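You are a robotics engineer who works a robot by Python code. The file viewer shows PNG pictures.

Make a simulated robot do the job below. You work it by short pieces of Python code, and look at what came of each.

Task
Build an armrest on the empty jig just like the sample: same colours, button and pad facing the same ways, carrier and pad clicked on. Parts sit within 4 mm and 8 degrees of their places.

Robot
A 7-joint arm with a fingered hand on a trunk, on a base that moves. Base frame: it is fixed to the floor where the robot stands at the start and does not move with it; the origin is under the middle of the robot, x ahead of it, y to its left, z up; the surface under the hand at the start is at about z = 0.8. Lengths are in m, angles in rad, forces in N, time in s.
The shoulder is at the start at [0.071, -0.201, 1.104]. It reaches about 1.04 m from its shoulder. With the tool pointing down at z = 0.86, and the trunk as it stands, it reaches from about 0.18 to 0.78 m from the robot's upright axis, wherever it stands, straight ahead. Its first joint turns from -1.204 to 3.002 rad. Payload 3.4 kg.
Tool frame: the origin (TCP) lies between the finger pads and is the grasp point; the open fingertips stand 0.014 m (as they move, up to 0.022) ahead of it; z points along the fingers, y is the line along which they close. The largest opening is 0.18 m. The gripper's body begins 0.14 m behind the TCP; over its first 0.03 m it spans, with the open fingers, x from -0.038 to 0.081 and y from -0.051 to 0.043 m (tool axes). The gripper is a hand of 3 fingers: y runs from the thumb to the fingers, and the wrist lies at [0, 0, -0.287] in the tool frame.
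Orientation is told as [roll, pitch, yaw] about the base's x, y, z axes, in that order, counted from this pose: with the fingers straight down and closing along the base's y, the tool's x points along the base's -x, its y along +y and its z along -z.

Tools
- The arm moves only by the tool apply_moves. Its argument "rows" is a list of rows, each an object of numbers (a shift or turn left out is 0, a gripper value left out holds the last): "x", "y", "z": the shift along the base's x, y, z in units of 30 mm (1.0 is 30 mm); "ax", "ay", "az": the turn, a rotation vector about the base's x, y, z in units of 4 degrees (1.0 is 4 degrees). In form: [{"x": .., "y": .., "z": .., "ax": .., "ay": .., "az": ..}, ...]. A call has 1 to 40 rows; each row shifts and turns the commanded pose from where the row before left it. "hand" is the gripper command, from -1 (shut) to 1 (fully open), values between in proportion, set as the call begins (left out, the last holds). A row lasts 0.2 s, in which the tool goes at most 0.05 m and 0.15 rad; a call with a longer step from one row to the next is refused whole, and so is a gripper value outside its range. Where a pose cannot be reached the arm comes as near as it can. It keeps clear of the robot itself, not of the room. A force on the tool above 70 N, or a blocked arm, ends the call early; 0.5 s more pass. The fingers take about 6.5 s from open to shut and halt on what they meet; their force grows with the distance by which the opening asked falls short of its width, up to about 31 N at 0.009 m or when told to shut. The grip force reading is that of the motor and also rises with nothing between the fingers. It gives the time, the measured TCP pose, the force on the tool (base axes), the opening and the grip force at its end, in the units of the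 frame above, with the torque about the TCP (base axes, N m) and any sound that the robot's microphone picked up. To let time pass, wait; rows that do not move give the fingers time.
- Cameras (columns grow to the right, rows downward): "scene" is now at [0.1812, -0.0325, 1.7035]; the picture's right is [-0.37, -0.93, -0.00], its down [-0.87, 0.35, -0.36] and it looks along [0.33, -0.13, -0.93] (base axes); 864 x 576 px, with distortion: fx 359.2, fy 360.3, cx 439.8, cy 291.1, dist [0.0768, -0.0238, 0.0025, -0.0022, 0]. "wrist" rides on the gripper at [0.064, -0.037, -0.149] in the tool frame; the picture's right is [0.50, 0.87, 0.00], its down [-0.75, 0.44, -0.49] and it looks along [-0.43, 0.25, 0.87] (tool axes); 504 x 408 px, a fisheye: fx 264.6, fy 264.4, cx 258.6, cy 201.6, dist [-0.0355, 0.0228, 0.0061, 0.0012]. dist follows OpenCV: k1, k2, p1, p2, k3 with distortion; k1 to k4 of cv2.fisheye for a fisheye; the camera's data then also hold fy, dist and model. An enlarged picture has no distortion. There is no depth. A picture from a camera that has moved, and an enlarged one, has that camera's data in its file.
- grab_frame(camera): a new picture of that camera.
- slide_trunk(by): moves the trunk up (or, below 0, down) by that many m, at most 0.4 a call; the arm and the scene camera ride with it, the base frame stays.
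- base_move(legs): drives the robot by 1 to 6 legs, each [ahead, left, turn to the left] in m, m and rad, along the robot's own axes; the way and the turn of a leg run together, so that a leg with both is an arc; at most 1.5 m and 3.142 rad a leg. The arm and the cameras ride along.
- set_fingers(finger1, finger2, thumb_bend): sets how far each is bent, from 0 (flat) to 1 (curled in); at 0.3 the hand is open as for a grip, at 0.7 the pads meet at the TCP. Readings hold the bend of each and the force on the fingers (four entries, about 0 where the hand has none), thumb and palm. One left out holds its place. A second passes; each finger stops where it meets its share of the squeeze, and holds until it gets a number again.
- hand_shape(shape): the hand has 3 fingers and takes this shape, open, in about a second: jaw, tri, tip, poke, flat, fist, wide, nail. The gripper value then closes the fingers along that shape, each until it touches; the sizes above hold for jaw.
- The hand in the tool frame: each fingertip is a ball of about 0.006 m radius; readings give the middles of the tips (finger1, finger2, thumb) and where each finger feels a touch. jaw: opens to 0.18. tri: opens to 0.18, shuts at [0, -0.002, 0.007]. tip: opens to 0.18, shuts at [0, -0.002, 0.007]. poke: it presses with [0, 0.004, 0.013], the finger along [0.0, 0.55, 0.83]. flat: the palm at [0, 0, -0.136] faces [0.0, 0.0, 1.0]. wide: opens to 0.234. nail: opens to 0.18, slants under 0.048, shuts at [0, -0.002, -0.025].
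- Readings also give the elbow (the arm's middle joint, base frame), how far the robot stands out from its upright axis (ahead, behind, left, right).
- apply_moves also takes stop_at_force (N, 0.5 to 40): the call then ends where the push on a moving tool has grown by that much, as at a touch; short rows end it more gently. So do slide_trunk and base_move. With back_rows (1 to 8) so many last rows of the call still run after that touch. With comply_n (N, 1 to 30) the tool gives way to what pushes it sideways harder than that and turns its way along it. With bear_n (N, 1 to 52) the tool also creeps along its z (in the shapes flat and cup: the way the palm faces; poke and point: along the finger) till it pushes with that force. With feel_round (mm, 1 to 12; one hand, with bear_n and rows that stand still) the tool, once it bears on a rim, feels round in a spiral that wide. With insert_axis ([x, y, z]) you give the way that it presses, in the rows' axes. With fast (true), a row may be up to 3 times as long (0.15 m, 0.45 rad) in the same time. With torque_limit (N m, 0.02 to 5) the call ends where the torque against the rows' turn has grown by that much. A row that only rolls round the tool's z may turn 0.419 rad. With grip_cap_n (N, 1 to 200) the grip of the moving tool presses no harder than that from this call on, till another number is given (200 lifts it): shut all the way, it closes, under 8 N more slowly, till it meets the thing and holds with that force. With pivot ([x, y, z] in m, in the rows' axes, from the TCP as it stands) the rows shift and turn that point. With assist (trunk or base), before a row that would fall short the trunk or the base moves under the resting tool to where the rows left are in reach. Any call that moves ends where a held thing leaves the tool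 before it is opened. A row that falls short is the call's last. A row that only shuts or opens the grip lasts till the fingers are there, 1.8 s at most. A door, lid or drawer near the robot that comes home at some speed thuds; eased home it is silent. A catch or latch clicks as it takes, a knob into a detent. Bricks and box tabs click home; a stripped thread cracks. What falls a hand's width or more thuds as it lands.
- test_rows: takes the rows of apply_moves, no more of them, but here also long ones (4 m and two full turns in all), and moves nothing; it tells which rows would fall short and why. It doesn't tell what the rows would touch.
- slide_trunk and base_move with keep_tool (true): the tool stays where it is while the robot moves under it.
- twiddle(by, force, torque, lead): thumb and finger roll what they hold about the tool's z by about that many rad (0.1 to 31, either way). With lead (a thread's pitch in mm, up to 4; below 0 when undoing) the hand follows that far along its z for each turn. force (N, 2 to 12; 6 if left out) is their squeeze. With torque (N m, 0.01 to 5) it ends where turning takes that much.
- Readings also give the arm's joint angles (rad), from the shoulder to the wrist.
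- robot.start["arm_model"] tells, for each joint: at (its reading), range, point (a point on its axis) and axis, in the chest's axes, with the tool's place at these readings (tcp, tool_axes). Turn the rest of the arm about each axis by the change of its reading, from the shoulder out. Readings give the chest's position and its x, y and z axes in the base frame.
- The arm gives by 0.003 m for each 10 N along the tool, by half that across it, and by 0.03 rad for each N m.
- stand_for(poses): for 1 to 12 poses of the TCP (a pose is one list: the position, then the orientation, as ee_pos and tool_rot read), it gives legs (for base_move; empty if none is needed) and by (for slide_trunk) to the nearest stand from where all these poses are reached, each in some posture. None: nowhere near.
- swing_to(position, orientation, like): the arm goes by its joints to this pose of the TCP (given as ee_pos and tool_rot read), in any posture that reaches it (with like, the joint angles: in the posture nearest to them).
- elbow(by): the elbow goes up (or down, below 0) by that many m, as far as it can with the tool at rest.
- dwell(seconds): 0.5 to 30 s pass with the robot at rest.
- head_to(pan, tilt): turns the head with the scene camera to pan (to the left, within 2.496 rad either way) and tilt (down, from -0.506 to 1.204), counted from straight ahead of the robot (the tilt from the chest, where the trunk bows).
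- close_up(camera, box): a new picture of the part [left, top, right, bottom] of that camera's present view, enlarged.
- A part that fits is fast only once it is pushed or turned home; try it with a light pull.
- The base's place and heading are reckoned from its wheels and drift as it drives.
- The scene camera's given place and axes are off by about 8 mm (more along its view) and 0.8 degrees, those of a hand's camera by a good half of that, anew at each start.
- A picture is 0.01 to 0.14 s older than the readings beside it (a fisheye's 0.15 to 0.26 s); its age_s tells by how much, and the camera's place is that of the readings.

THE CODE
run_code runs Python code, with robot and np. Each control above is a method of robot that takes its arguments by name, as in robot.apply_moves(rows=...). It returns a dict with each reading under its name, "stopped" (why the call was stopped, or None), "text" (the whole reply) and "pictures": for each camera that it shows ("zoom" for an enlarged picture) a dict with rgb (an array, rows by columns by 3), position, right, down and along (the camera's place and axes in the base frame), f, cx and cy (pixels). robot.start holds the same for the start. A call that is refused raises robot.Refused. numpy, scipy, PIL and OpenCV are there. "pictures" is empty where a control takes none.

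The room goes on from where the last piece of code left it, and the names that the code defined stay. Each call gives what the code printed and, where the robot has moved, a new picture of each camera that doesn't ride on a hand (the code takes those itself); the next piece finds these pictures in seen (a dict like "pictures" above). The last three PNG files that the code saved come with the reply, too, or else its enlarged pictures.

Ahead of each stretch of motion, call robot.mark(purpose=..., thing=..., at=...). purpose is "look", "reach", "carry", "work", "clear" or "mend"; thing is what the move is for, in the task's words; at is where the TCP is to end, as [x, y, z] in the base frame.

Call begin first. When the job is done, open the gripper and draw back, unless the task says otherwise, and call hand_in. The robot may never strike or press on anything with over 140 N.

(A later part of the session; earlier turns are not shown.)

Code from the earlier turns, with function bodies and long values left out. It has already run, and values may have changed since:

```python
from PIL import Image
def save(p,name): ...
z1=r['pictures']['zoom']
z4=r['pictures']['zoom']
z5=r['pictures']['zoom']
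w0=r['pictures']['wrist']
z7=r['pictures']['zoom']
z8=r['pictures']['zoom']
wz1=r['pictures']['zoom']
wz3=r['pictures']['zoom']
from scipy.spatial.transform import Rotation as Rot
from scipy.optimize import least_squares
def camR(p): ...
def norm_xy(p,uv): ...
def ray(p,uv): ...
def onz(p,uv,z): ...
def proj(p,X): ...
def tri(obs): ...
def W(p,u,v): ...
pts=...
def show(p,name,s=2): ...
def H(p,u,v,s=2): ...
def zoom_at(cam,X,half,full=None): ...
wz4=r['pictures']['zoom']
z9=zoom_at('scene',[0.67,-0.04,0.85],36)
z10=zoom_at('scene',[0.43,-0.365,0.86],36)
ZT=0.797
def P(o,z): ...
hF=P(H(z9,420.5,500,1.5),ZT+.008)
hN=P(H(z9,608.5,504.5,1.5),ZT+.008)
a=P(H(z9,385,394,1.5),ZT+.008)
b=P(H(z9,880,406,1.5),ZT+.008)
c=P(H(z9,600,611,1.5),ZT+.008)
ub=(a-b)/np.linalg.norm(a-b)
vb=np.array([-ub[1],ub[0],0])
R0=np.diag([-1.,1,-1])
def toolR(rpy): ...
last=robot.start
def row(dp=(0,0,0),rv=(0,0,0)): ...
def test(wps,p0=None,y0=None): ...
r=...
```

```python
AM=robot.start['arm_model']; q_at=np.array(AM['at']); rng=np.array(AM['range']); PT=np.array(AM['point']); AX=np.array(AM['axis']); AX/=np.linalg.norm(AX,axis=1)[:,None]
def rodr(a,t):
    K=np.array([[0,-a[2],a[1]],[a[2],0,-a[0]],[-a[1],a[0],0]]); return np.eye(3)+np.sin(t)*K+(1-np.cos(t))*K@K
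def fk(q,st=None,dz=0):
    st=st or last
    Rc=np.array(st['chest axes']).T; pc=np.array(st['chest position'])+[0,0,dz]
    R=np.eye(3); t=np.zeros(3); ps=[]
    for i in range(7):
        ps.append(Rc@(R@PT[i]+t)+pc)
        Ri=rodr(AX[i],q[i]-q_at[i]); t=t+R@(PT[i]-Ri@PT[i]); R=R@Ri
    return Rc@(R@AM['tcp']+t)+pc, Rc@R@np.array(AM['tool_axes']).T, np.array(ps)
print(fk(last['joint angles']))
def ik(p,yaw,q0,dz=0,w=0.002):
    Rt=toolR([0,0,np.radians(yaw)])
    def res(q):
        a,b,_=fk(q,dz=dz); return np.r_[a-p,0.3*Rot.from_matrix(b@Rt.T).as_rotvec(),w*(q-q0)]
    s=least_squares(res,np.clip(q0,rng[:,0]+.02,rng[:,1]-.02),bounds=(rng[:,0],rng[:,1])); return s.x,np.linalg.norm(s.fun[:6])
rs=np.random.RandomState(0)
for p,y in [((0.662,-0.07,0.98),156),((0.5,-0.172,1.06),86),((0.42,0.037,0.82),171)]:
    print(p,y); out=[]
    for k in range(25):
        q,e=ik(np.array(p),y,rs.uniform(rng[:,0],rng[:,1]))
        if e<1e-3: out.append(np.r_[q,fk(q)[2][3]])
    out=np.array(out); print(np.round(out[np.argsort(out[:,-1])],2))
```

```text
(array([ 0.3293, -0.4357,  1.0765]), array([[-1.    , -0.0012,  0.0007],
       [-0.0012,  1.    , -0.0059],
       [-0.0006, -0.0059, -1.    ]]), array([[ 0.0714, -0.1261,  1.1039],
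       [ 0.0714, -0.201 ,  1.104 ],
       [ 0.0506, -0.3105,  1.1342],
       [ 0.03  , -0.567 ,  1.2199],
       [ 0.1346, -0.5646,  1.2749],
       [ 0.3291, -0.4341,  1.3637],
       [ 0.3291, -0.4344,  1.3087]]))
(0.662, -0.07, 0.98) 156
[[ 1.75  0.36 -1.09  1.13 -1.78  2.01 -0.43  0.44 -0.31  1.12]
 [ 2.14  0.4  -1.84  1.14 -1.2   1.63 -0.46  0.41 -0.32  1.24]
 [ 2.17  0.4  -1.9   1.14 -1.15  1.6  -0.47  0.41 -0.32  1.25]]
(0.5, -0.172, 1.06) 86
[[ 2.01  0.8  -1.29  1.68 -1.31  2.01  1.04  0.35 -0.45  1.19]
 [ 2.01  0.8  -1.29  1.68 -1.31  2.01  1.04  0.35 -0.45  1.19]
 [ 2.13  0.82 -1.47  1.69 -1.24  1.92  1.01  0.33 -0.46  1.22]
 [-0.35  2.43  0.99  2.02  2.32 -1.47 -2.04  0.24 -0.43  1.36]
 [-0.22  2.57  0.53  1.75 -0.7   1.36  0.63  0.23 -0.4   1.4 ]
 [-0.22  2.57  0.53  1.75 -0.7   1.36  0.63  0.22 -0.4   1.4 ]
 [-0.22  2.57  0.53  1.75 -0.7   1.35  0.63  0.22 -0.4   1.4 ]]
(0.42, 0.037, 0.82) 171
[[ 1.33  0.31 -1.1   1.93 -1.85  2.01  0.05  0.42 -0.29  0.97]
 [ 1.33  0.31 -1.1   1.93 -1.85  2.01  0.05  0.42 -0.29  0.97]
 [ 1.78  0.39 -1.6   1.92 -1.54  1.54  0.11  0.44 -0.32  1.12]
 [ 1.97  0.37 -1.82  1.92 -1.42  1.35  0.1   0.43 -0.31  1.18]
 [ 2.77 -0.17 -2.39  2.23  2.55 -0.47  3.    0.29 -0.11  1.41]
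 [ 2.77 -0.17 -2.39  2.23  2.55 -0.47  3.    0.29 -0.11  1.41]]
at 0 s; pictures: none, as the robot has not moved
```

```python
qA,e=ik(np.array([0.52,-0.21,1.02]),90,np.array([2.1,0.8,-1.55,1.65,-1.2,1.75,1.0])); print(qA,e)
q0=np.array(last['joint angles'])
for t in np.linspace(0,1,9):
    a,b,ps=fk(q0+(qA-q0)*t); print(round(t,2),a,b[:,2],ps[3])
```

```text
[ 2.1322  0.9036 -1.5723  1.6886 -1.289   1.8411  0.8235] 3.6356124286232673e-06
0.0 [ 0.3293 -0.4357  1.0765] [ 0.0007 -0.0059 -1.    ] [ 0.03   -0.567   1.2199]
0.12 [ 0.3487 -0.4283  1.0478] [ 0.0173  0.1175 -0.9929] [ 0.0464 -0.58    1.1735]
0.25 [ 0.3749 -0.4084  1.0239] [ 0.0189  0.2152 -0.9764] [ 0.0764 -0.5858  1.1355]
0.38 [ 0.4045 -0.3781  1.0072] [ 0.0058  0.2795 -0.9601] [ 0.1168 -0.5844  1.1098]
0.5 [ 0.4341 -0.3409  0.9984] [-0.0163  0.3047 -0.9523] [ 0.1632 -0.5761  1.099 ]
0.62 [ 0.4609 -0.3011  0.9966] [-0.0378  0.2878 -0.9569] [ 0.2107 -0.5611  1.104 ]
0.75 [ 0.4837 -0.2632  1.0003] [-0.0476  0.2289 -0.9723] [ 0.2547 -0.5402  1.1246]
0.88 [ 0.5029 -0.2315  1.0081] [-0.0366  0.131  -0.9907] [ 0.2906 -0.5141  1.1588]
1.0 [ 0.52 -0.21  1.02] [-0. -0. -1.] [ 0.315  -0.4835  1.2037]
at 0 s; pictures: none, as the robot has not moved
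```

```python
def brief(r,full=False):
    global last
    last=r
    if full: print(r['text']); return
    print('t',r['time'],'pos',np.array(r['ee_pos']),'rpy',np.round(np.degrees(r['tool_rot']),2),'F',r['wrist_force'],'T',r['torque'],'w',r['gripper_width'],'gf',r['gripper_force'],'stopped',r['stopped'])
    for k in r:
        if k not in robot.start and k not in ('pictures',): print('   ',k,':',r[k])
st0=robot.start
robot.mark(purpose='reach',thing='bracket (upright post with foot)',at=[0.662,-0.070,0.92])
r=robot.swing_to(position=[0.52,-0.21,1.02],orientation=[0,0,np.radians(90)],like=[float(x) for x in qA]); brief(r,True); st1=r
w1=robot.grab_frame(camera='wrist')['pictures']['wrist']; show(w1,'w.png'); print({k:v for k,v in w1.items() if k!='rgb'})
```

```text
time: 4.3
ee_pos: [0.52, -0.2111, 1.0205]
tool_rot: [0.001, -0.004, 1.568]
wrist_force: [0.0, 0.4, -0.6]
torque: [-0.01, -0.02, 0.0]
gripper_width: 0.1799
gripper_force: 0.1
shape: jaw
bend: [0.3, 0.3, 0.3]
finger forces: [0.0, 0.0, 0.0, 0.0, 0.1, 0.0]
fingertips: [[0.0834, 0.0486, 0.007], [-0.0831, 0.0476, 0.0065], [0.0008, -0.0955, 0.0069]]
joint angles: [2.138, 0.899, -1.564, 1.7, -1.283, 1.847, 0.843]
elbow: [0.3179, -0.4808, 1.2022]
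trunk travel left (down, up): [-0.213, 0.329]
robot x, y, heading: [0.0029, 0.0012, -0.001]
stands out: [0.624, 0.255, 0.237, 0.561]
chest position: [0.0556, -0.005, 1.1064]
chest axes: [[0.9842, 0.0008, -0.1771], [0.0, 1.0, 0.0045], [0.1771, -0.0045, 0.9842]]
head pan, tilt: [-0.382, 1.201]
{'position': array([ 0.5558, -0.275 ,  1.1681]), 'right': array([-0.8675, -0.4975, -0.0014]), 'down': array([-0.4332,  0.7537,  0.4942]), 'along': array([-0.2448,  0.4293, -0.8694]), 'f': 264.6, 'cx': 258.6, 'cy': 201.6, 'fy': 264.4, 'dist': array([-0.0355,  0.0228,  0.0061,  0.0012]), 'model': 'fisheye', 'age_s': 0.209}
at 4 s; pictures: scene, w.png
```

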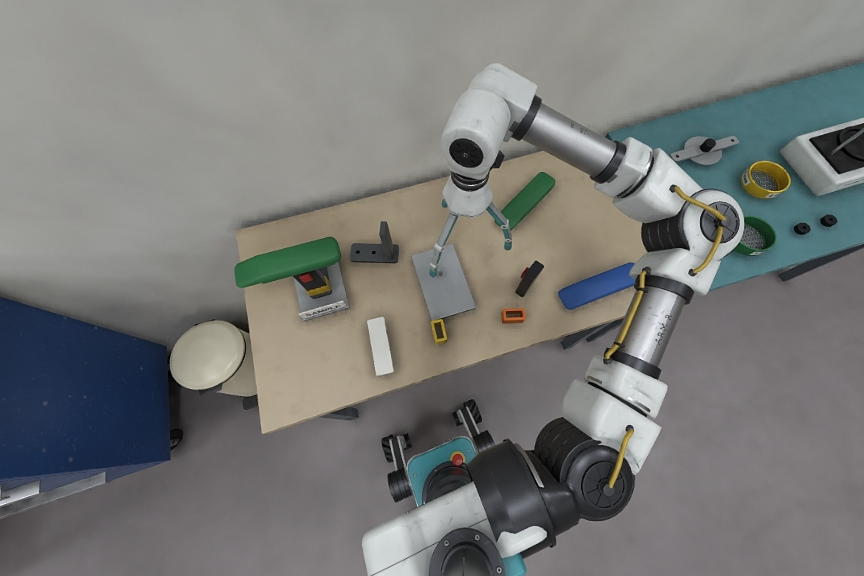

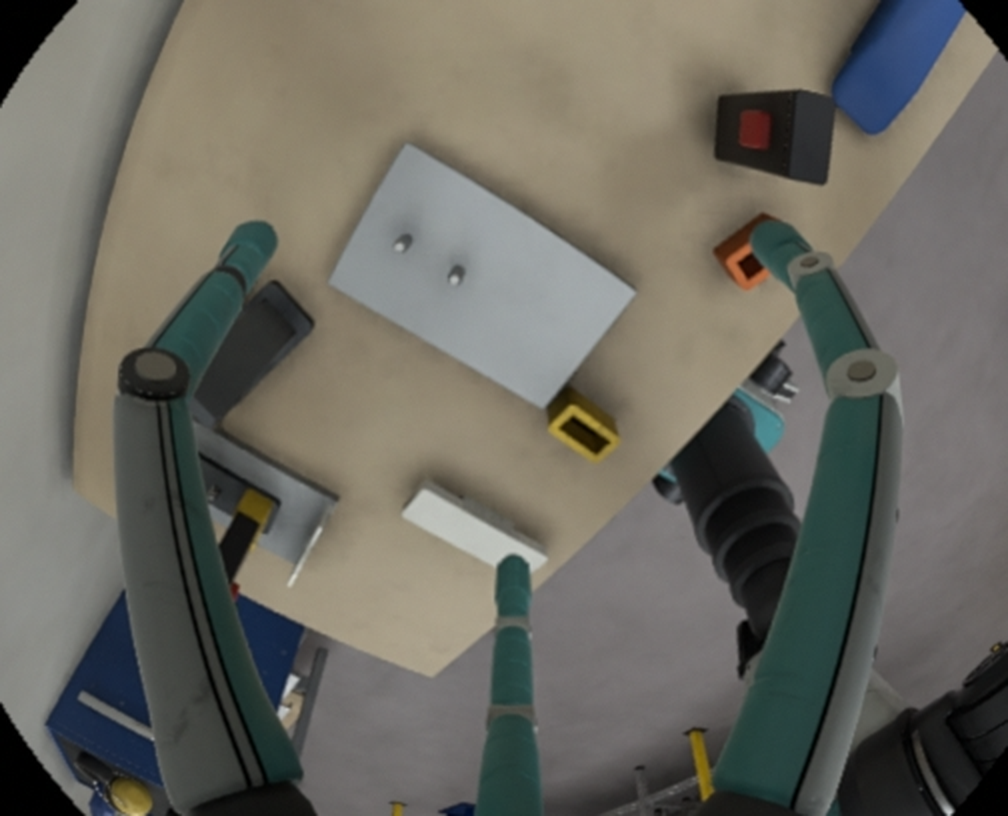

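```python
def cu(cam,box): return robot.close_up(camera=cam,box=box)['pictures']['zoom']
a1=cu('wrist',[160,60,322,215]); show(a1,'z1.png')
a2=cu('wrist',[195,180,315,295]); show(a2,'z2.png')
a3=cu('wrist',[350,35,425,100]); show(a3,'z3.png')
a4=cu('wrist',[185,100,245,160])
a5=cu('wrist',[95,135,175,215])
a6=cu('wrist',[90,215,180,305])
def cam_in_tool(p,st):
    Rt=toolR(st['tool_rot']); return Rt.T@(p['position']-np.array(st['ee_pos'])), Rt.T@camR(p)
print(cam_in_tool(w0,st0)); print(cam_in_tool(w1,st1))
print({k:v for k,v in seen['scene'].items() if k!='rgb'})
```

```text
(array([ 0.0659, -0.0382, -0.1492]), array([[ 0.501 , -0.7534, -0.4259],
       [ 0.8654,  0.4364,  0.2462],
       [ 0.0004, -0.4919,  0.8706]]))
(array([ 0.0632, -0.0358, -0.1479]), array([[ 0.5   , -0.7545, -0.4251],
       [ 0.866 ,  0.4357,  0.2451],
       [ 0.0003, -0.4907,  0.8713]]))
{'position': array([ 0.1858, -0.03  ,  1.702 ]), 'right': array([-0.3727, -0.9279, -0.0028]), 'down': array([-0.8663,  0.349 , -0.3574]), 'along': array([ 0.3326, -0.1308, -0.9339]), 'f': 359.2, 'cx': 439.8, 'cy': 291.1, 'fy': 360.3, 'dist': array([ 0.0768, -0.0238,  0.0025, -0.0022,  0.    ]), 'model': 'radial', 'age_s': 0.017}
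at 4 s; pictures: z1.png, z2.png, z3.png
```

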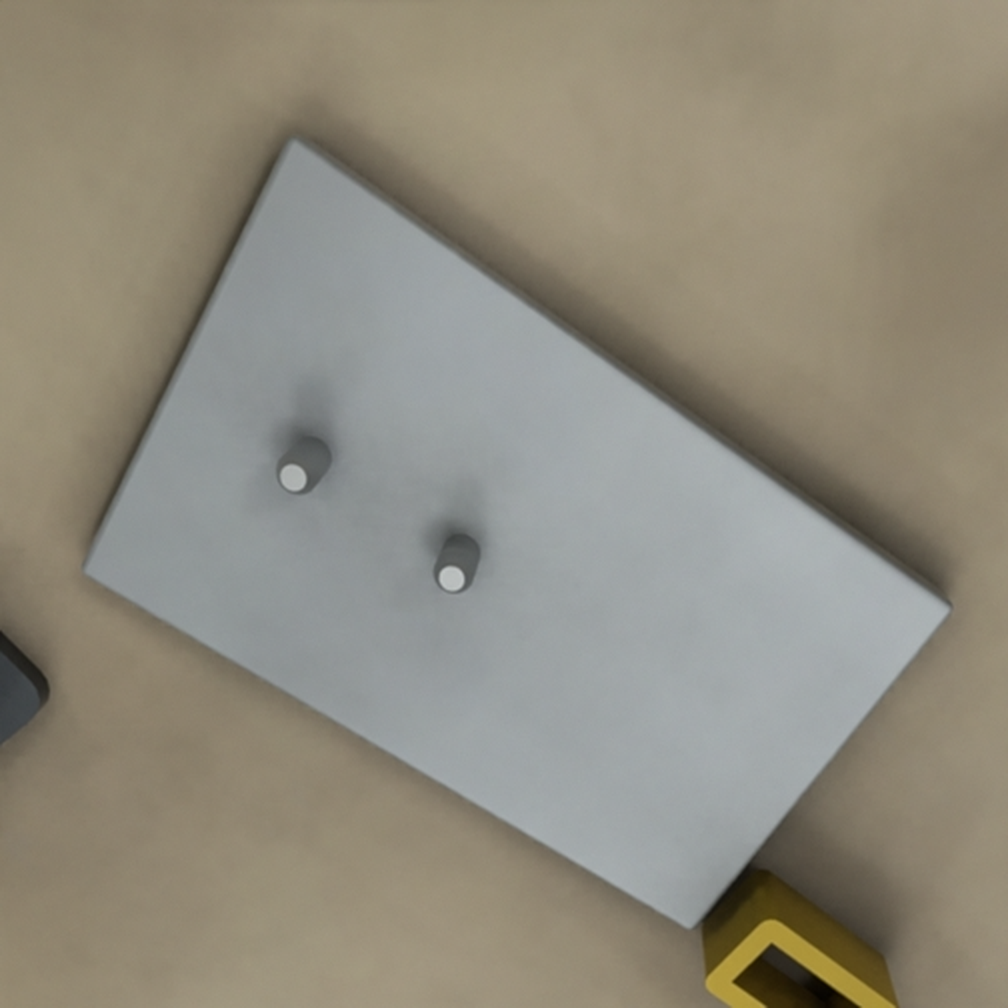

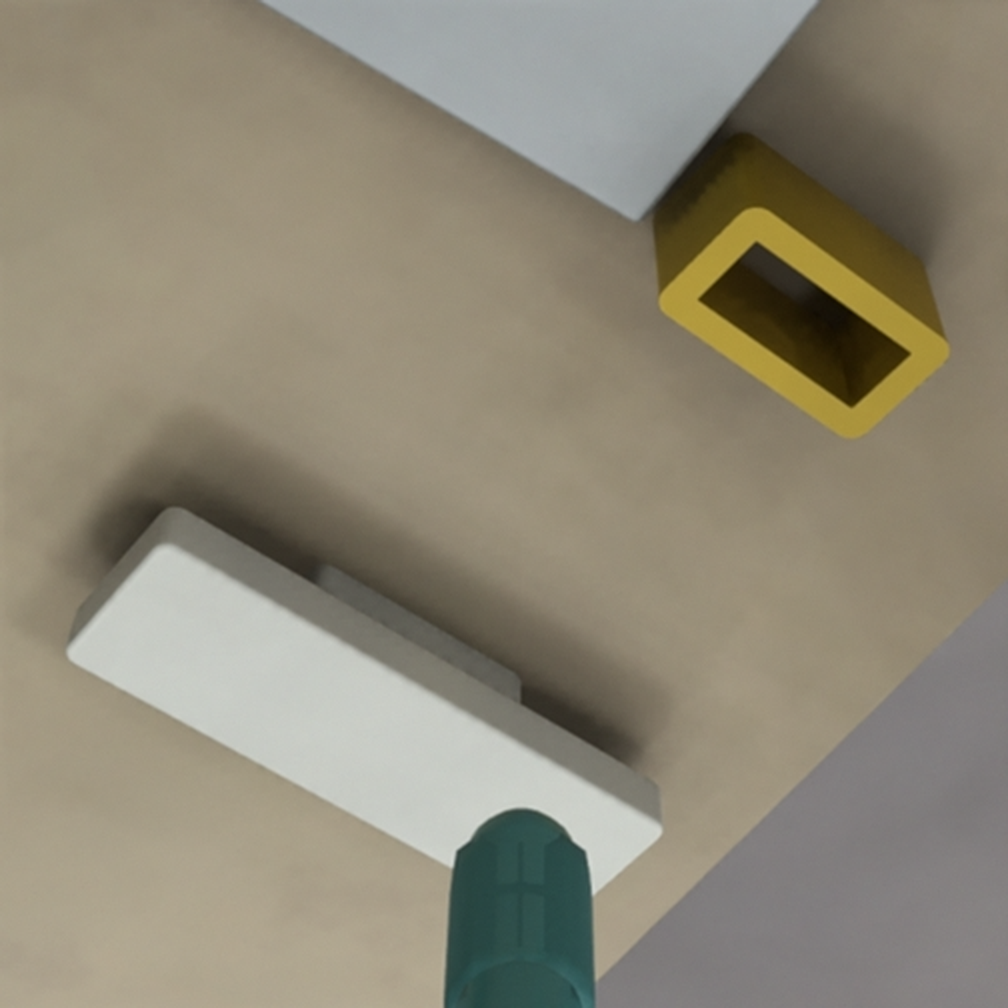

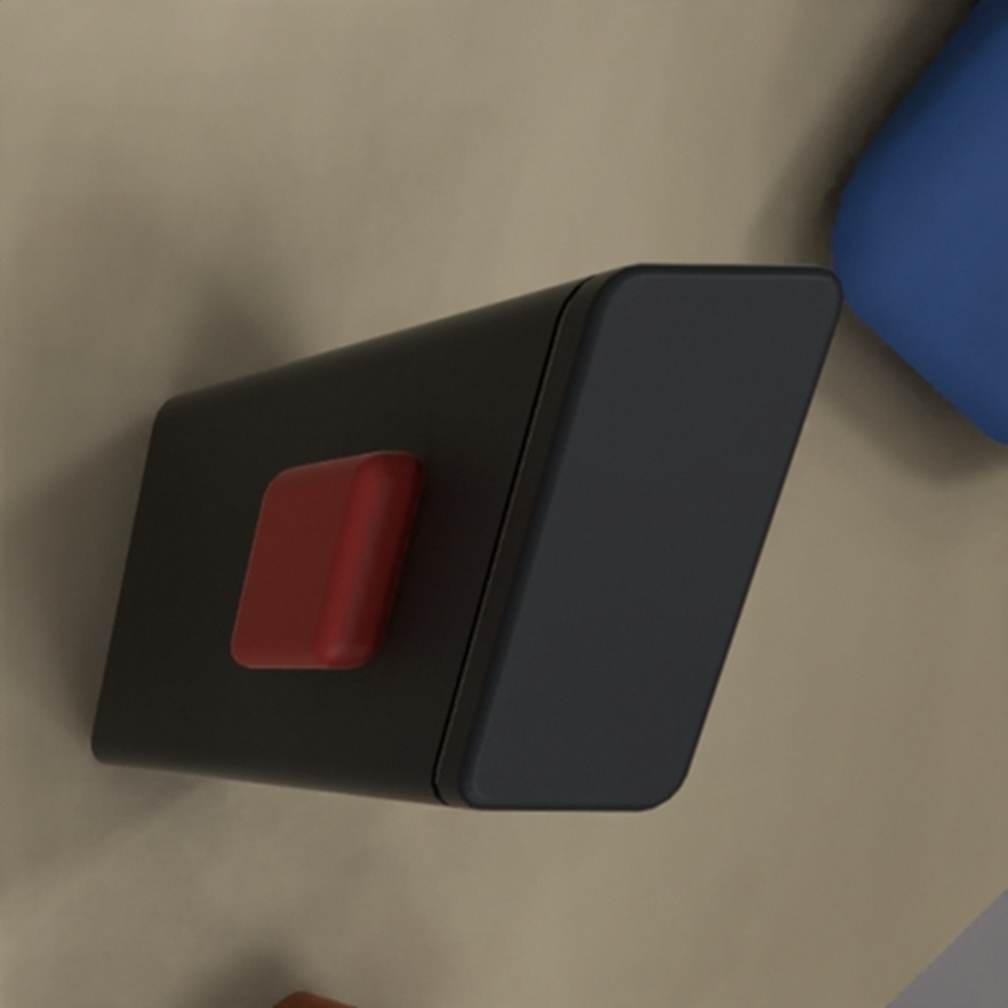

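```python
pts['jFL'].append(H(a1,82,571)); pts['jFR'].append(H(a1,293,139)); pts['jNR'].append(H(a1,953,607)); pts['jNL'].append(H(a1,691,930))
pts['pinF'].append(H(a1,293.3,476.5)); pts['pinN'].append(H(a1,452,578.5))
pts['y1'].append(H(a2,698,300)); pts['y2'].append(H(a2,757,241)); pts['y3'].append(H(a2,911,353.5)); pts['y4'].append(H(a2,851,408))
pts['slv'].append(H(a3,653,541))
pts['cFR']=[(z4,(434,126)),H(wz4,373,590),H(a2,165,540)]; pts['cFL']=[(z4,(334,148)),H(wz4,512,691),H(a2,64,657)]; pts['cNR']=[(z4,(495,458)),H(a2,667,830)]
def is_scene(p): return p['position'][2]>1.5
def vkey(p): return tuple(np.round(p['position'],4))
CAL={'w':np.zeros(6),'s':np.zeros(6)}
def corr(p,d=None):
    if p.get('corr'): return p
    if d is None: d=CAL['s' if is_scene(p) else 'w']
    R=camR(p); R2=R@Rot.from_rotvec(d[3:]).as_matrix(); q=dict(p)
    q['position']=np.array(p['position'])+R@d[:3]; q['right'],q['down'],q['along']=R2.T; q['corr']=True; return q
def bundle(sv=(0.0003,0.0006),verbose=True):
    names=list(pts); views=sorted({vkey(p) for o in pts.values() for p,_ in o})
    X0=np.array([tri(pts[n])[0] for n in names]); O=[]
    for i,n in enumerate(names):
        for p,uv in pts[n]:
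            xy=norm_xy(p,uv)[0]; d=np.r_[xy,1]; d/=np.linalg.norm(d)
            s=0.0003 if n[0] in 'yoph' and n!='post' else 0.0007
            O.append((i,views.index(vkey(p)),is_scene(p),camR(p),np.array(p['position']),d,s))
    I=np.array([o[0] for o in O]);V=np.array([o[1] for o in O]);S=np.array([o[2] for o in O]);RR=np.array([o[3] for o in O]);C=np.array([o[4] for o in O]);D=np.array([o[5] for o in O]);SG=np.array([o[6] for o in O])
    nv=len(views)
    def res(x,raw=False):
        dv=x[12:12+6*nv].reshape(-1,6); X=x[12+6*nv:].reshape(-1,3)
        d=np.where(S[:,None],x[6:12],x[:6])+dv[V]
        o=C+np.einsum('nij,nj->ni',RR,d[:,:3]); dd=np.einsum('nij,nj->ni',RR,Rot.from_rotvec(d[:,3:]).apply(D))
        e=np.cross(X[I]-o,dd)
        if raw: return np.linalg.norm(e,axis=1)
        return np.r_[(e/SG[:,None]).ravel(),x[:3]/.003,x[3:6]/.005,x[6:9]/.006,x[9:12]/.009,(dv[:,:3]/sv[0]).ravel(),(dv[:,3:]/sv[1]).ravel()]
    s=least_squares(res,np.r_[np.zeros(12+6*nv),X0.ravel()],x_scale=1e-3)
    CAL['w']=s.x[:6];CAL['s']=s.x[6:12]; X=s.x[12+6*nv:].reshape(-1,3); e=res(s.x,True)
    sd=np.sqrt(np.diag(np.linalg.inv(s.jac.T@s.jac)))
    if verbose:
        print('cost',s.cost,'w',CAL['w']*1000,'+-',sd[:6]*1000,'\ns',CAL['s']*1000); print(np.round(s.x[12:12+6*nv].reshape(-1,6)*1000,2))
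        for i,n in enumerate(names): print(n,X[i],np.round(e[I==i]*1000,1))
    return dict(zip(names,X))
G=bundle()
```

```text
cost 24.704188430695634 w [ 1.7569 -3.9894 -4.7772 -7.5185 -0.3128 -2.3162] +- [1.8966 2.2211 2.4407 2.7481 2.7419 3.8039] 
s [ 0.5376 -1.7999 10.0842 -4.1855 -1.2654 -8.1122]
[[ 0.   -0.    0.03 -0.02 -0.01 -0.04]
 [ 0.04  0.02 -0.09 -0.1   0.11 -0.18]
 [-0.02 -0.06  0.04 -0.01 -0.12  0.15]]
jFL [ 0.6264 -0.1187  0.8107] [0.2 0.7 0.5]
jFR [ 0.6182 -0.237   0.81  ] [0.4 0.6 0.3]
jNR [ 0.4259 -0.2246  0.8107] [0.9 0.8 0.7]
jNL [ 0.4346 -0.1058  0.8112] [0.5 0.6 0.7]
pinF [ 0.587  -0.1755  0.8324] [0.3 0.3 0.1]
pinN [ 0.5437 -0.1726  0.8329] [0.3 0.3 0.3]
holeF [0.6906 0.0127 0.8082] [0. 0.]
post [ 0.657  -0.0682  0.9375] [0.7 0.7]
y1 [ 0.4212 -0.106   0.83  ] [0.1 0.3 0.3]
y2 [ 0.4184 -0.1229  0.8309] [0.5 0.5 0.5]
y3 [ 0.3778 -0.116   0.8302] [0.1 0.3 0.3]
y4 [ 0.3806 -0.0992  0.8294] [0.1 0.3 0.2]
o1 [ 0.3844 -0.2847  0.8306] [0.1 0.1]
o2 [ 0.3706 -0.3239  0.8318] [0.1 0.1]
o3 [ 0.3549 -0.318   0.8314] [0.1 0.1]
o4 [ 0.3687 -0.2787  0.8298] [0.3 0.3]
slv [ 0.4314 -0.3658  0.915 ] [0.8 0.4 0.8]
cFR [0.4844 0.0045 0.8258] [0.1 0.5 0.5]
cFL [0.4904 0.0458 0.8257] [0.3 0.3 0.5]
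cNR [0.3463 0.0251 0.8241] [0.3 0.3]
at 4 s; pictures: none, as the robot has not moved
```

```python
from scipy.interpolate import CubicSpline, PchipInterpolator
def ease(t): return t*t*(3-2*t)
def cur_yaw(near):
    y=np.degrees(last['tool_rot'][2]); return y+360*round((near-y)/360)
def rounded(wps,rad=0.04):
    wps=[np.array(w,float) for w in wps]; out=[wps[0]]
    for i in range(1,len(wps)-1):
        a,b,c=wps[i-1],wps[i],wps[i+1]; la=np.linalg.norm(b-a); lc=np.linalg.norm(c-b)
        p=b+(a-b)*min(rad/la,.5); q=b+(c-b)*min(rad/lc,.5)
        out+= [(1-t)**2*p+2*t*(1-t)*b+t*t*q for t in np.linspace(0,1,12)]
    out.append(wps[-1]); return np.array(out)
def path_rows(wps,rv=(0,0,0),v=0.03,wv=7.5,rad=0.04,turn=(0,1),nmin=2,p0=None):
    Pp=rounded([last['ee_pos'] if p0 is None else p0]+list(wps),rad); s=np.r_[0,np.cumsum(np.linalg.norm(np.diff(Pp,axis=0),axis=1))]
    rv=np.array(rv,float)
    for n in range(nmin,41):
        t=np.linspace(0,1,n+1); e=0.35*t+0.65*ease(t)
        Q=np.stack([np.interp(e*s[-1],s,Pp[:,k]) for k in range(3)],1)
        tt=np.clip((t-turn[0])/(turn[1]-turn[0]),0,1); a=0.6*tt+0.4*ease(tt)
        if np.linalg.norm(np.diff(Q,axis=0),axis=1).max()<=v and np.diff(a).max()*np.linalg.norm(rv)<=wv: break
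    return [row(d,rv*da) for d,da in zip(np.diff(Q,axis=0),np.diff(a))]
def go(rows,check=True,**k):
    if check:
        t=robot.test_rows(rows=rows)
        if 'every row is in reach' not in t['text']: print('NOT RUN',t['text']); return None
    r=robot.apply_moves(rows=rows,**k); brief(r); return r
def wrist(): return robot.grab_frame(camera='wrist')['pictures']['wrist']
rows=path_rows([(0.64,-0.09,1.0),(0.657,-0.068,0.975)],(0,0,156-cur_yaw(90))); print(len(rows))
r=go(rows+[row()],hand=-0.2); print(r['text']); st2=r
w2=wrist(); show(w2,'w.png'); print(cam_in_tool(w2,st2))
```

```text
11
t 7.1 pos [ 0.6564 -0.0675  0.9748] rpy [  0.    -0.23 156.3 ] F [0.3, 0.2, 0.5] T [0.0, -0.04, -0.02] w 0.0721 gf 0.0 stopped None
    joints allow a turn about the tool's z of : [3.491, -2.618]
time: 7.1
ee_pos: [0.6564, -0.0675, 0.9748]
tool_rot: [0.0, -0.004, 2.728]
wrist_force: [0.3, 0.2, 0.5]
torque: [0.0, -0.04, -0.02]
gripper_width: 0.0721
gripper_force: 0.0
shape: jaw
bend: [0.54, 0.54, 0.54]
finger forces: [0.0, 0.0, 0.1, 0.0, 0.0, 0.0]
fingertips: [[0.0363, 0.0212, 0.0071], [-0.0355, 0.0216, 0.0069], [-0.0001, -0.0421, 0.007]]
joint angles: [1.981, 0.421, -1.538, 1.169, -1.422, 1.775, -0.389]
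elbow: [0.4253, -0.33, 1.1873]
joints allow a turn about the tool's z of: [3.491, -2.618]
trunk travel left (down, up): [-0.213, 0.329]
robot x, y, heading: [0.0029, 0.0012, -0.001]
stands out: [0.756, 0.255, 0.237, 0.407]
chest position: [0.0575, -0.0039, 1.1051]
chest axes: [[0.984, 0.0006, -0.178], [0.0, 1.0, 0.0032], [0.178, -0.0031, 0.984]]
head pan, tilt: [-0.382, 1.201]
(array([ 0.0623, -0.0376, -0.1479]), array([[ 0.4997, -0.754 , -0.4263],
       [ 0.8662,  0.4348,  0.2463],
       [-0.0003, -0.4924,  0.8704]]))
at 7 s; pictures: scene, w.png
```

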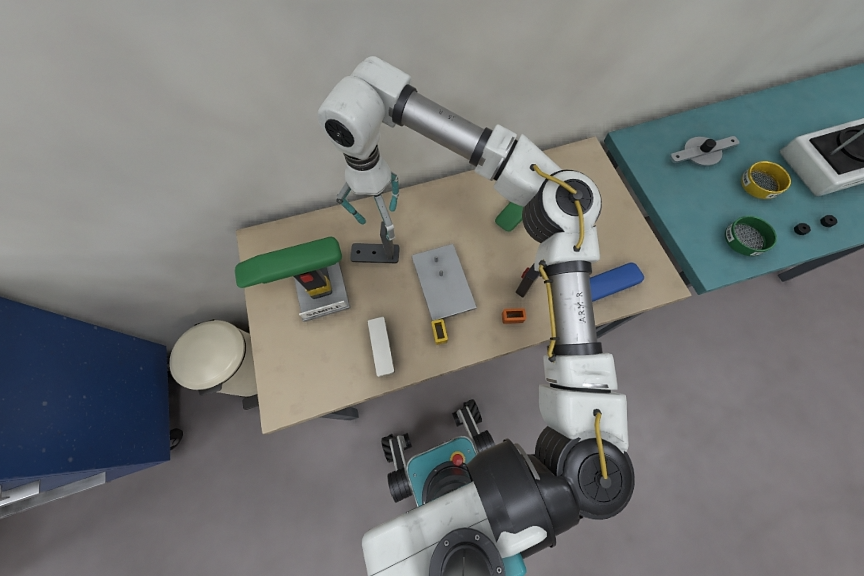

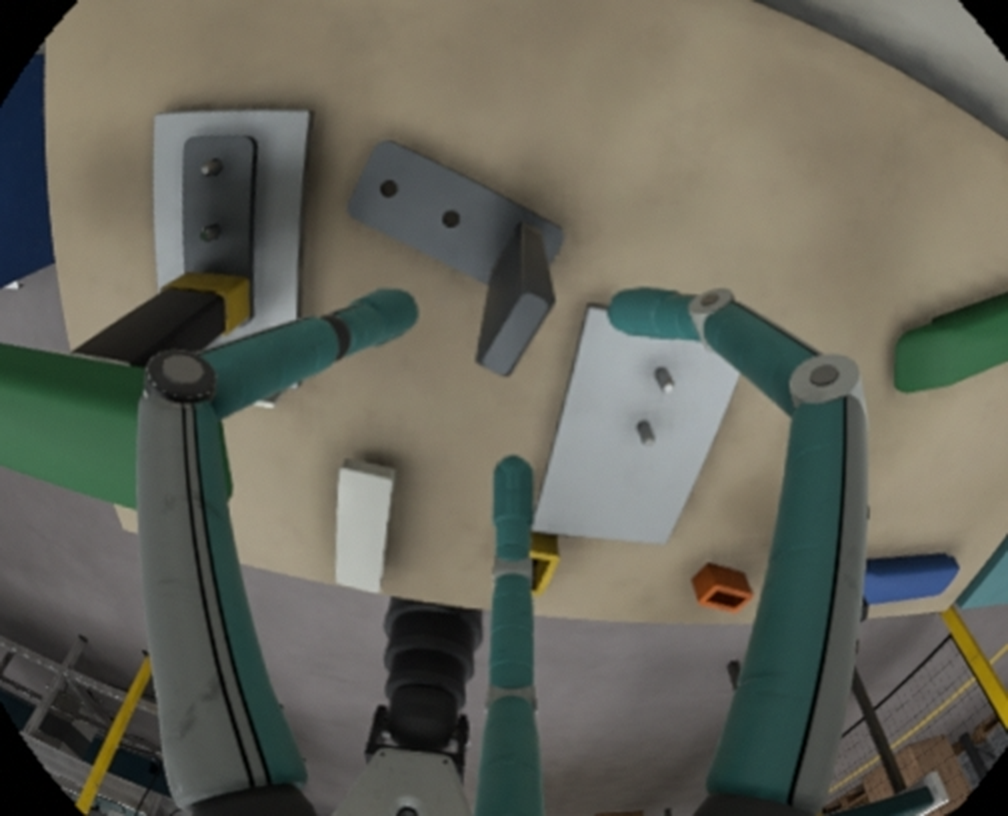

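```python
b1=cu('wrist',[168,66,292,192]); show(b1,'z1.png')
b2=cu('wrist',[262,145,382,280]); show(b2,'z2.png')
b3=cu('wrist',[340,275,382,312]); show(b3,'z3.png')
b4=cu('wrist',[20,50,165,200]); b5=cu('wrist',[150,222,220,300]); b6=cu('scene',[330,175,435,245])
```

```text
at 7 s; pictures: z1.png, z2.png, z3.png
```

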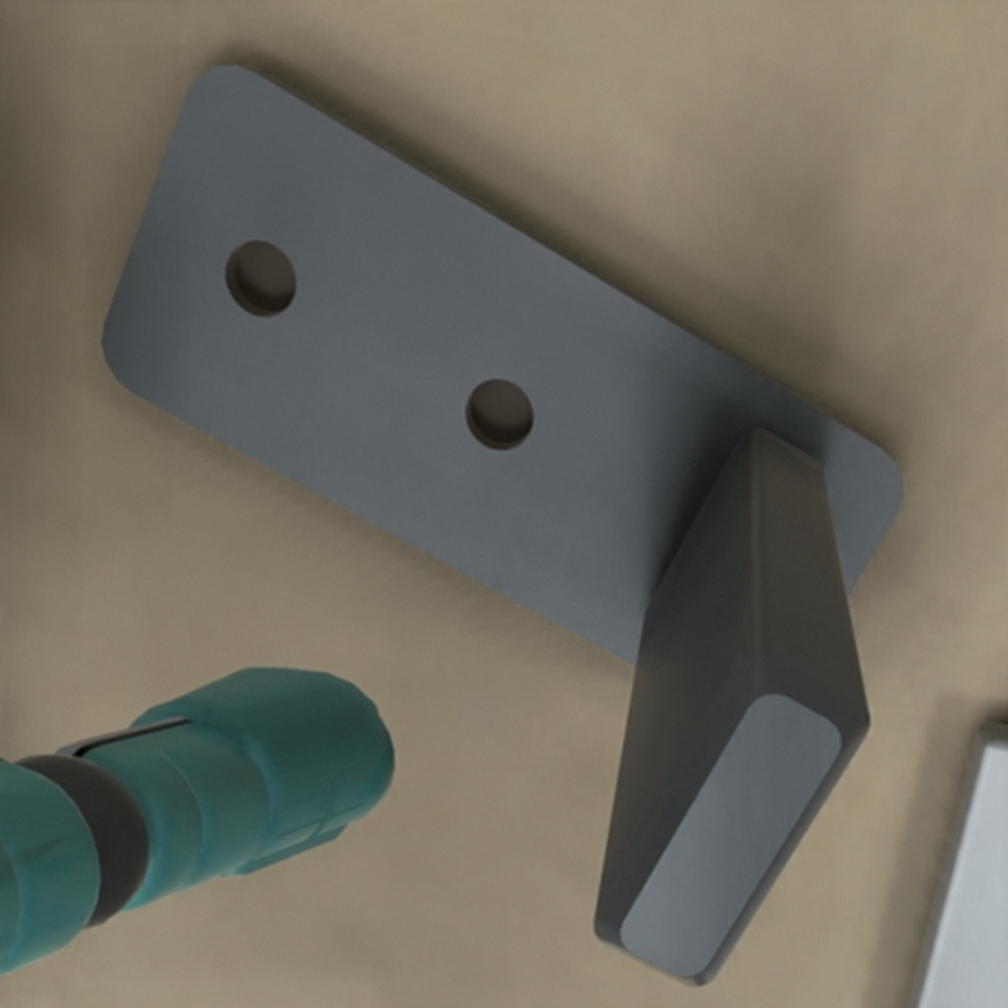

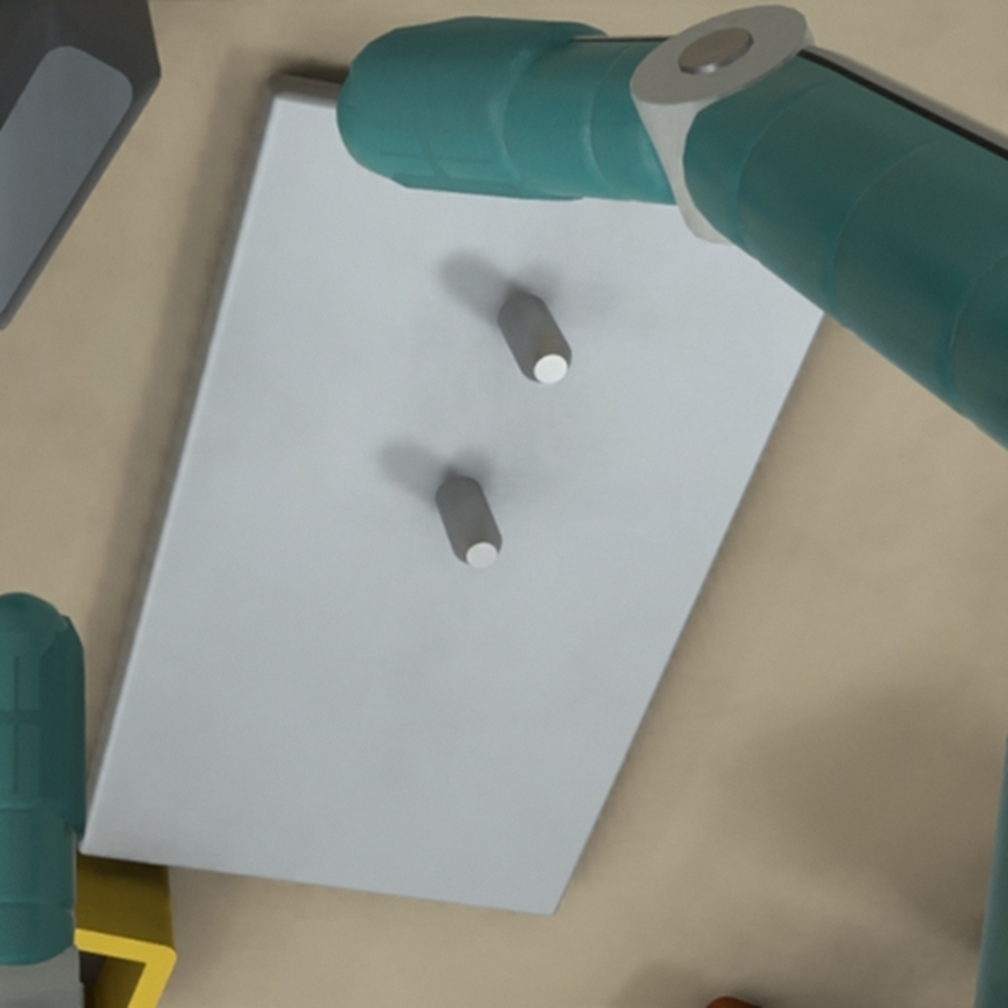

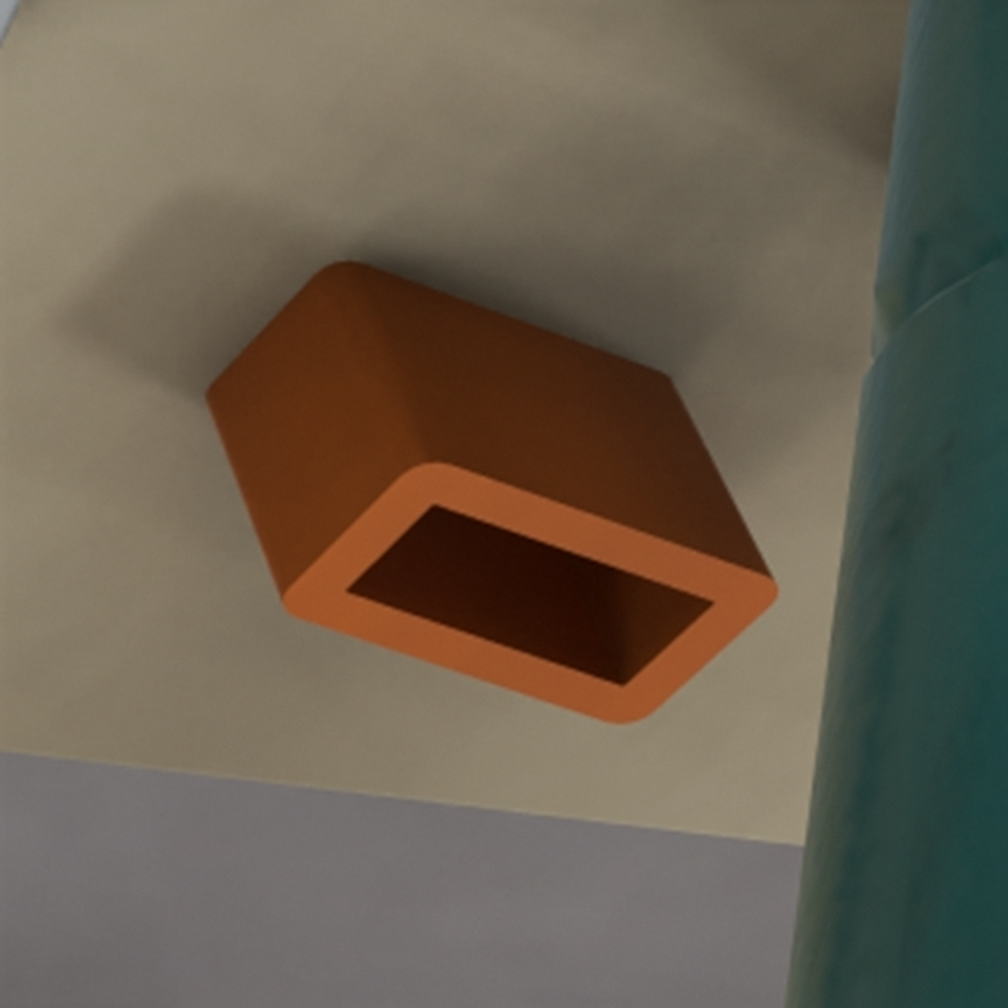

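```python
pts['jFL'].append(H(b2,274,93)); pts['jNL'].append(H(b2,81,853)); pts['jNR'].append(H(b2,556,915))
pts['pinF'].append(H(b2,550,368.5)); pts['pinN'].append(H(b2,481.5,554.5))
pts['o1'].append(H(b3,434,504)); pts['o2'].append(H(b3,715,603)); pts['o3'].append(H(b3,623,686)); pts['o4'].append(H(b3,345,592))
pts['holeF']=[H(z9,420.5,500,1.5),W(wz1,425,509),H(b1,261,278.5)]; pts['holeN']=[H(z9,608.5,504.5,1.5),H(b1,499.5,414.5)]
c=[P(H(corr(b1),*uv),.9375) for uv in [(765,684),(850,727),(696,986),(611,941)]]; print(np.array(c))
pts['post']=[H(z9,716,208,1.5),W(wz1,410,657),(b1,tuple(proj(corr(b1),np.mean(c,0))[0]))]
G=bundle()
print(cam_in_tool(corr(w0),st0)[0],cam_in_tool(corr(w1),st1)[0],cam_in_tool(corr(w2),st2)[0])
show(b4,'z1.png'); show(b6,'z2.png',1.5)
```

```text
[[ 0.6753 -0.0687  0.9375]
 [ 0.6716 -0.0784  0.9375]
 [ 0.6383 -0.065   0.9375]
 [ 0.643  -0.0547  0.9375]]
cost 33.17351154800823 w [ 0.0965 -3.9814 -4.6536 -8.4241  2.3837 -4.9316] +- [0.9196 1.6342 2.3654 1.4995 1.9229 2.2977] 
s [  3.2106  -0.338    9.1416  -3.2493  -5.654  -10.9399]
[[ 0.01 -0.    0.02 -0.01 -0.03 -0.05]
 [ 0.06 -0.07 -0.07  0.09  0.4  -0.59]
 [-0.13 -0.02  0.09 -0.03 -0.25 -0.05]
 [ 0.08  0.05 -0.07 -0.18 -0.11  0.57]]
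jFL [ 0.6274 -0.1163  0.8088] [0.6 0.7 0.5 0.5]
jFR [ 0.6194 -0.2354  0.8085] [0.3 0.5 0.3]
jNR [ 0.4263 -0.2238  0.8093] [0.9 0.8 0.7 0.2]
jNL [ 0.4345 -0.1046  0.8102] [0.6 0.8 0.5 0.3]
pinF [ 0.5877 -0.1738  0.8312] [0.3 0.5 0.  0.3]
pinN [ 0.5444 -0.1711  0.8315] [0.3 0.2 0.3 0.1]
holeF [0.691  0.0154 0.8072] [0.1 0.1 0.1]
post [ 0.657  -0.0659  0.9373] [0.7 0.6 0.5]
y1 [ 0.4212 -0.1048  0.8288] [0.1 0.3 0.3]
y2 [ 0.4184 -0.1217  0.8297] [0.5 0.5 0.4]
y3 [ 0.3777 -0.115   0.8291] [0.1 0.2 0.3]
y4 [ 0.3804 -0.0981  0.8283] [0.1 0.3 0.3]
o1 [ 0.3852 -0.2841  0.8286] [0.1 0.2 0.1]
o2 [ 0.3717 -0.3235  0.8287] [0.3 0.4 0.3]
o3 [ 0.3558 -0.3177  0.8288] [0.2 0.2 0.2]
o4 [ 0.3691 -0.2783  0.8287] [0.5 0.4 0.3]
slv [ 0.4324 -0.3655  0.9136] [1.  0.2 1. ]
cFR [0.4842 0.0063 0.8248] [0.2 0.6 0.5]
cFL [0.4899 0.0477 0.8248] [0.3 0.3 0.5]
cNR [0.3456 0.0263 0.8233] [0.4 0.4]
holeN [ 0.6742 -0.0242  0.807 ] [0. 0.]
[ 0.0709 -0.041  -0.1513] [ 0.0682 -0.0386 -0.15  ] [ 0.0673 -0.0404 -0.1499]
at 7 s; pictures: z1.png, z2.png
```

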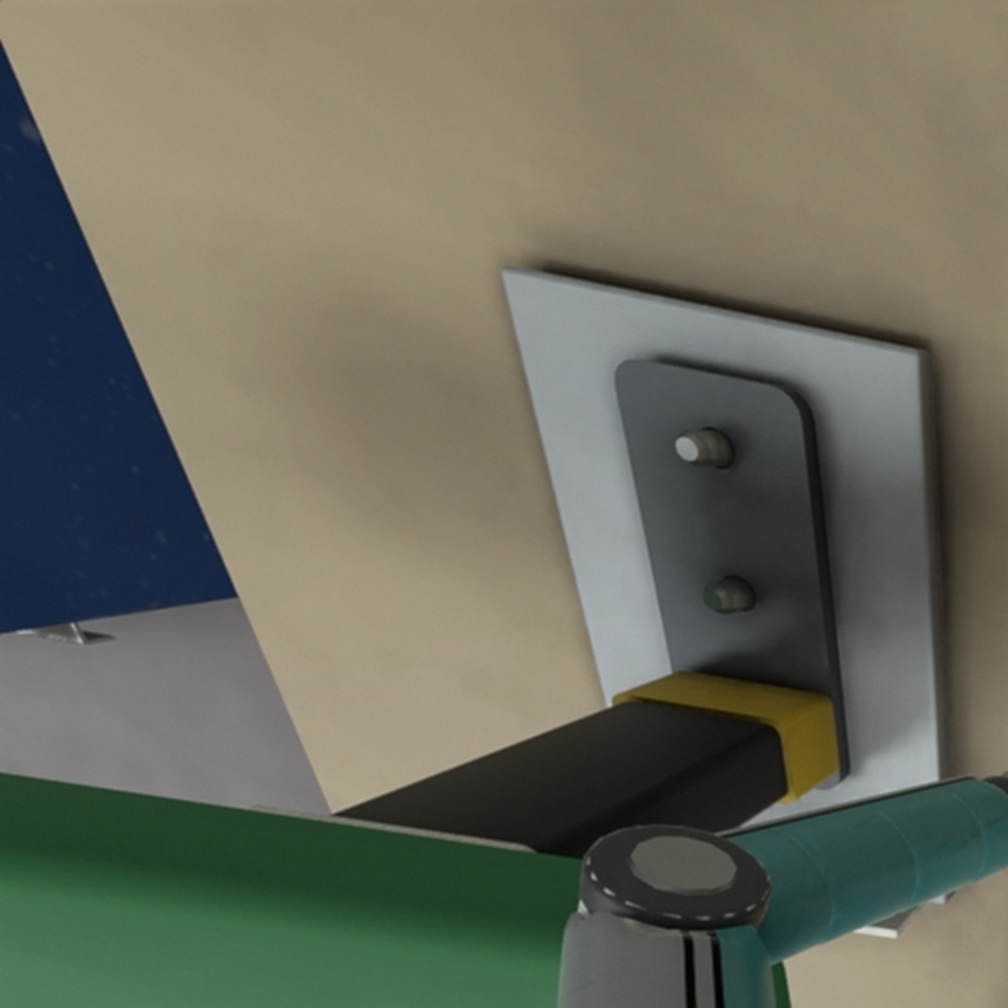

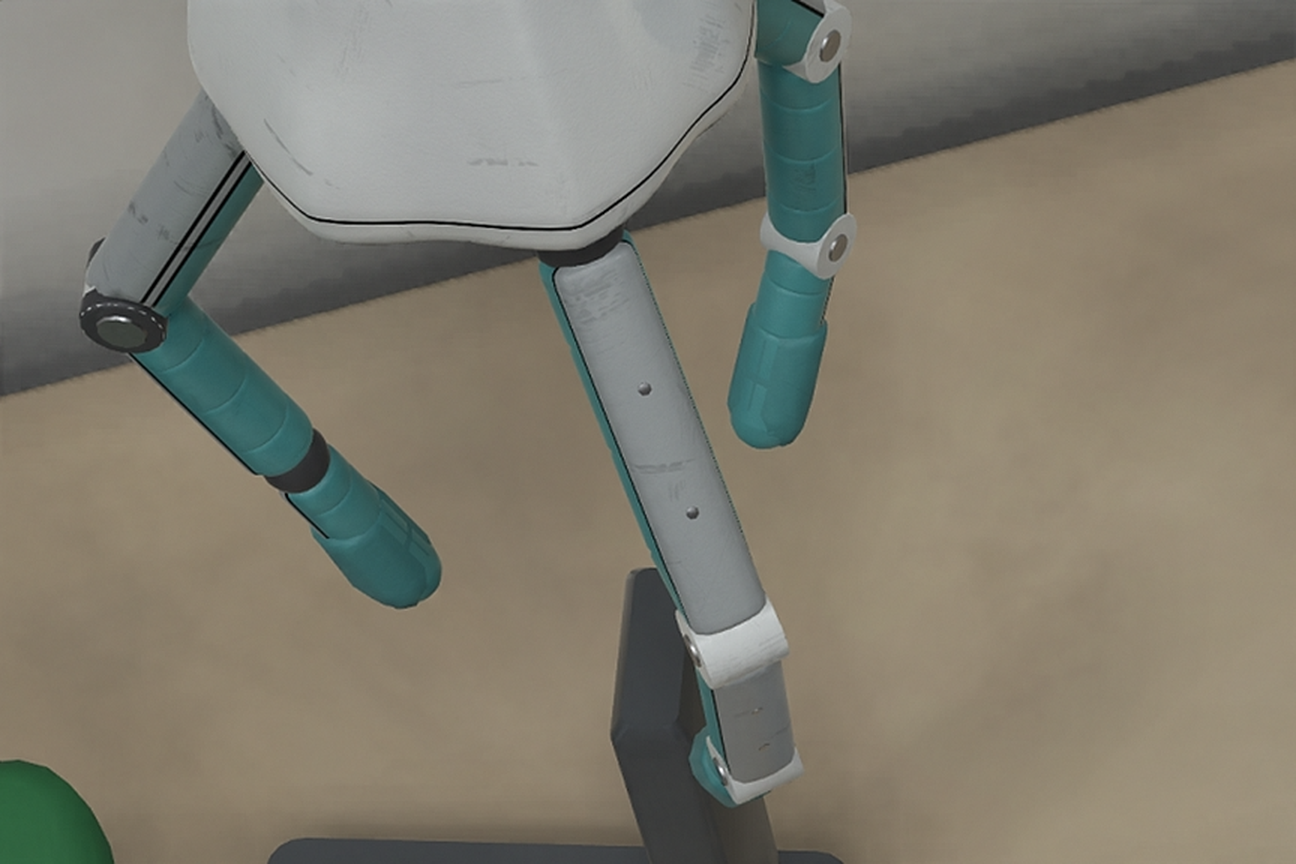

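```python
from PIL import ImageDraw
def tips(st): return np.array(st['ee_pos'])+np.array(st['fingertips'])@toolR(st['tool_rot']).T
def overlay(p,name,polys=(),balls=(),s=2,col=(255,0,0)):
    p=corr(p); im=Image.fromarray(p['rgb']); im=im.resize((int(im.width*s),int(im.height*s)),Image.LANCZOS); d=ImageDraw.Draw(im)
    polys=list(polys)
    for c,rad in balls:
        n=c-p['position']; n/=np.linalg.norm(n); a=np.cross(n,[.3,.5,.1]); a/=np.linalg.norm(a); b=np.cross(n,a)
        polys.append([c+rad*(a*np.cos(t)+b*np.sin(t)) for t in np.linspace(0,2*np.pi,40)])
    for pl in polys:
        uv=(proj(p,pl)+.5)*s-.5; d.line([tuple(x) for x in uv],fill=col,width=1)
    im.save(name)
b7=cu('wrist',[180,110,335,255])
overlay(b7,'z1.png',balls=[(t,.006) for t in tips(st2)])
overlay(b6,'z2.png',balls=[(t,.006) for t in tips(st2)]+[(G['post'],.002)],s=1.5)
```

```text
at 7 s; pictures: z1.png, z2.png
```

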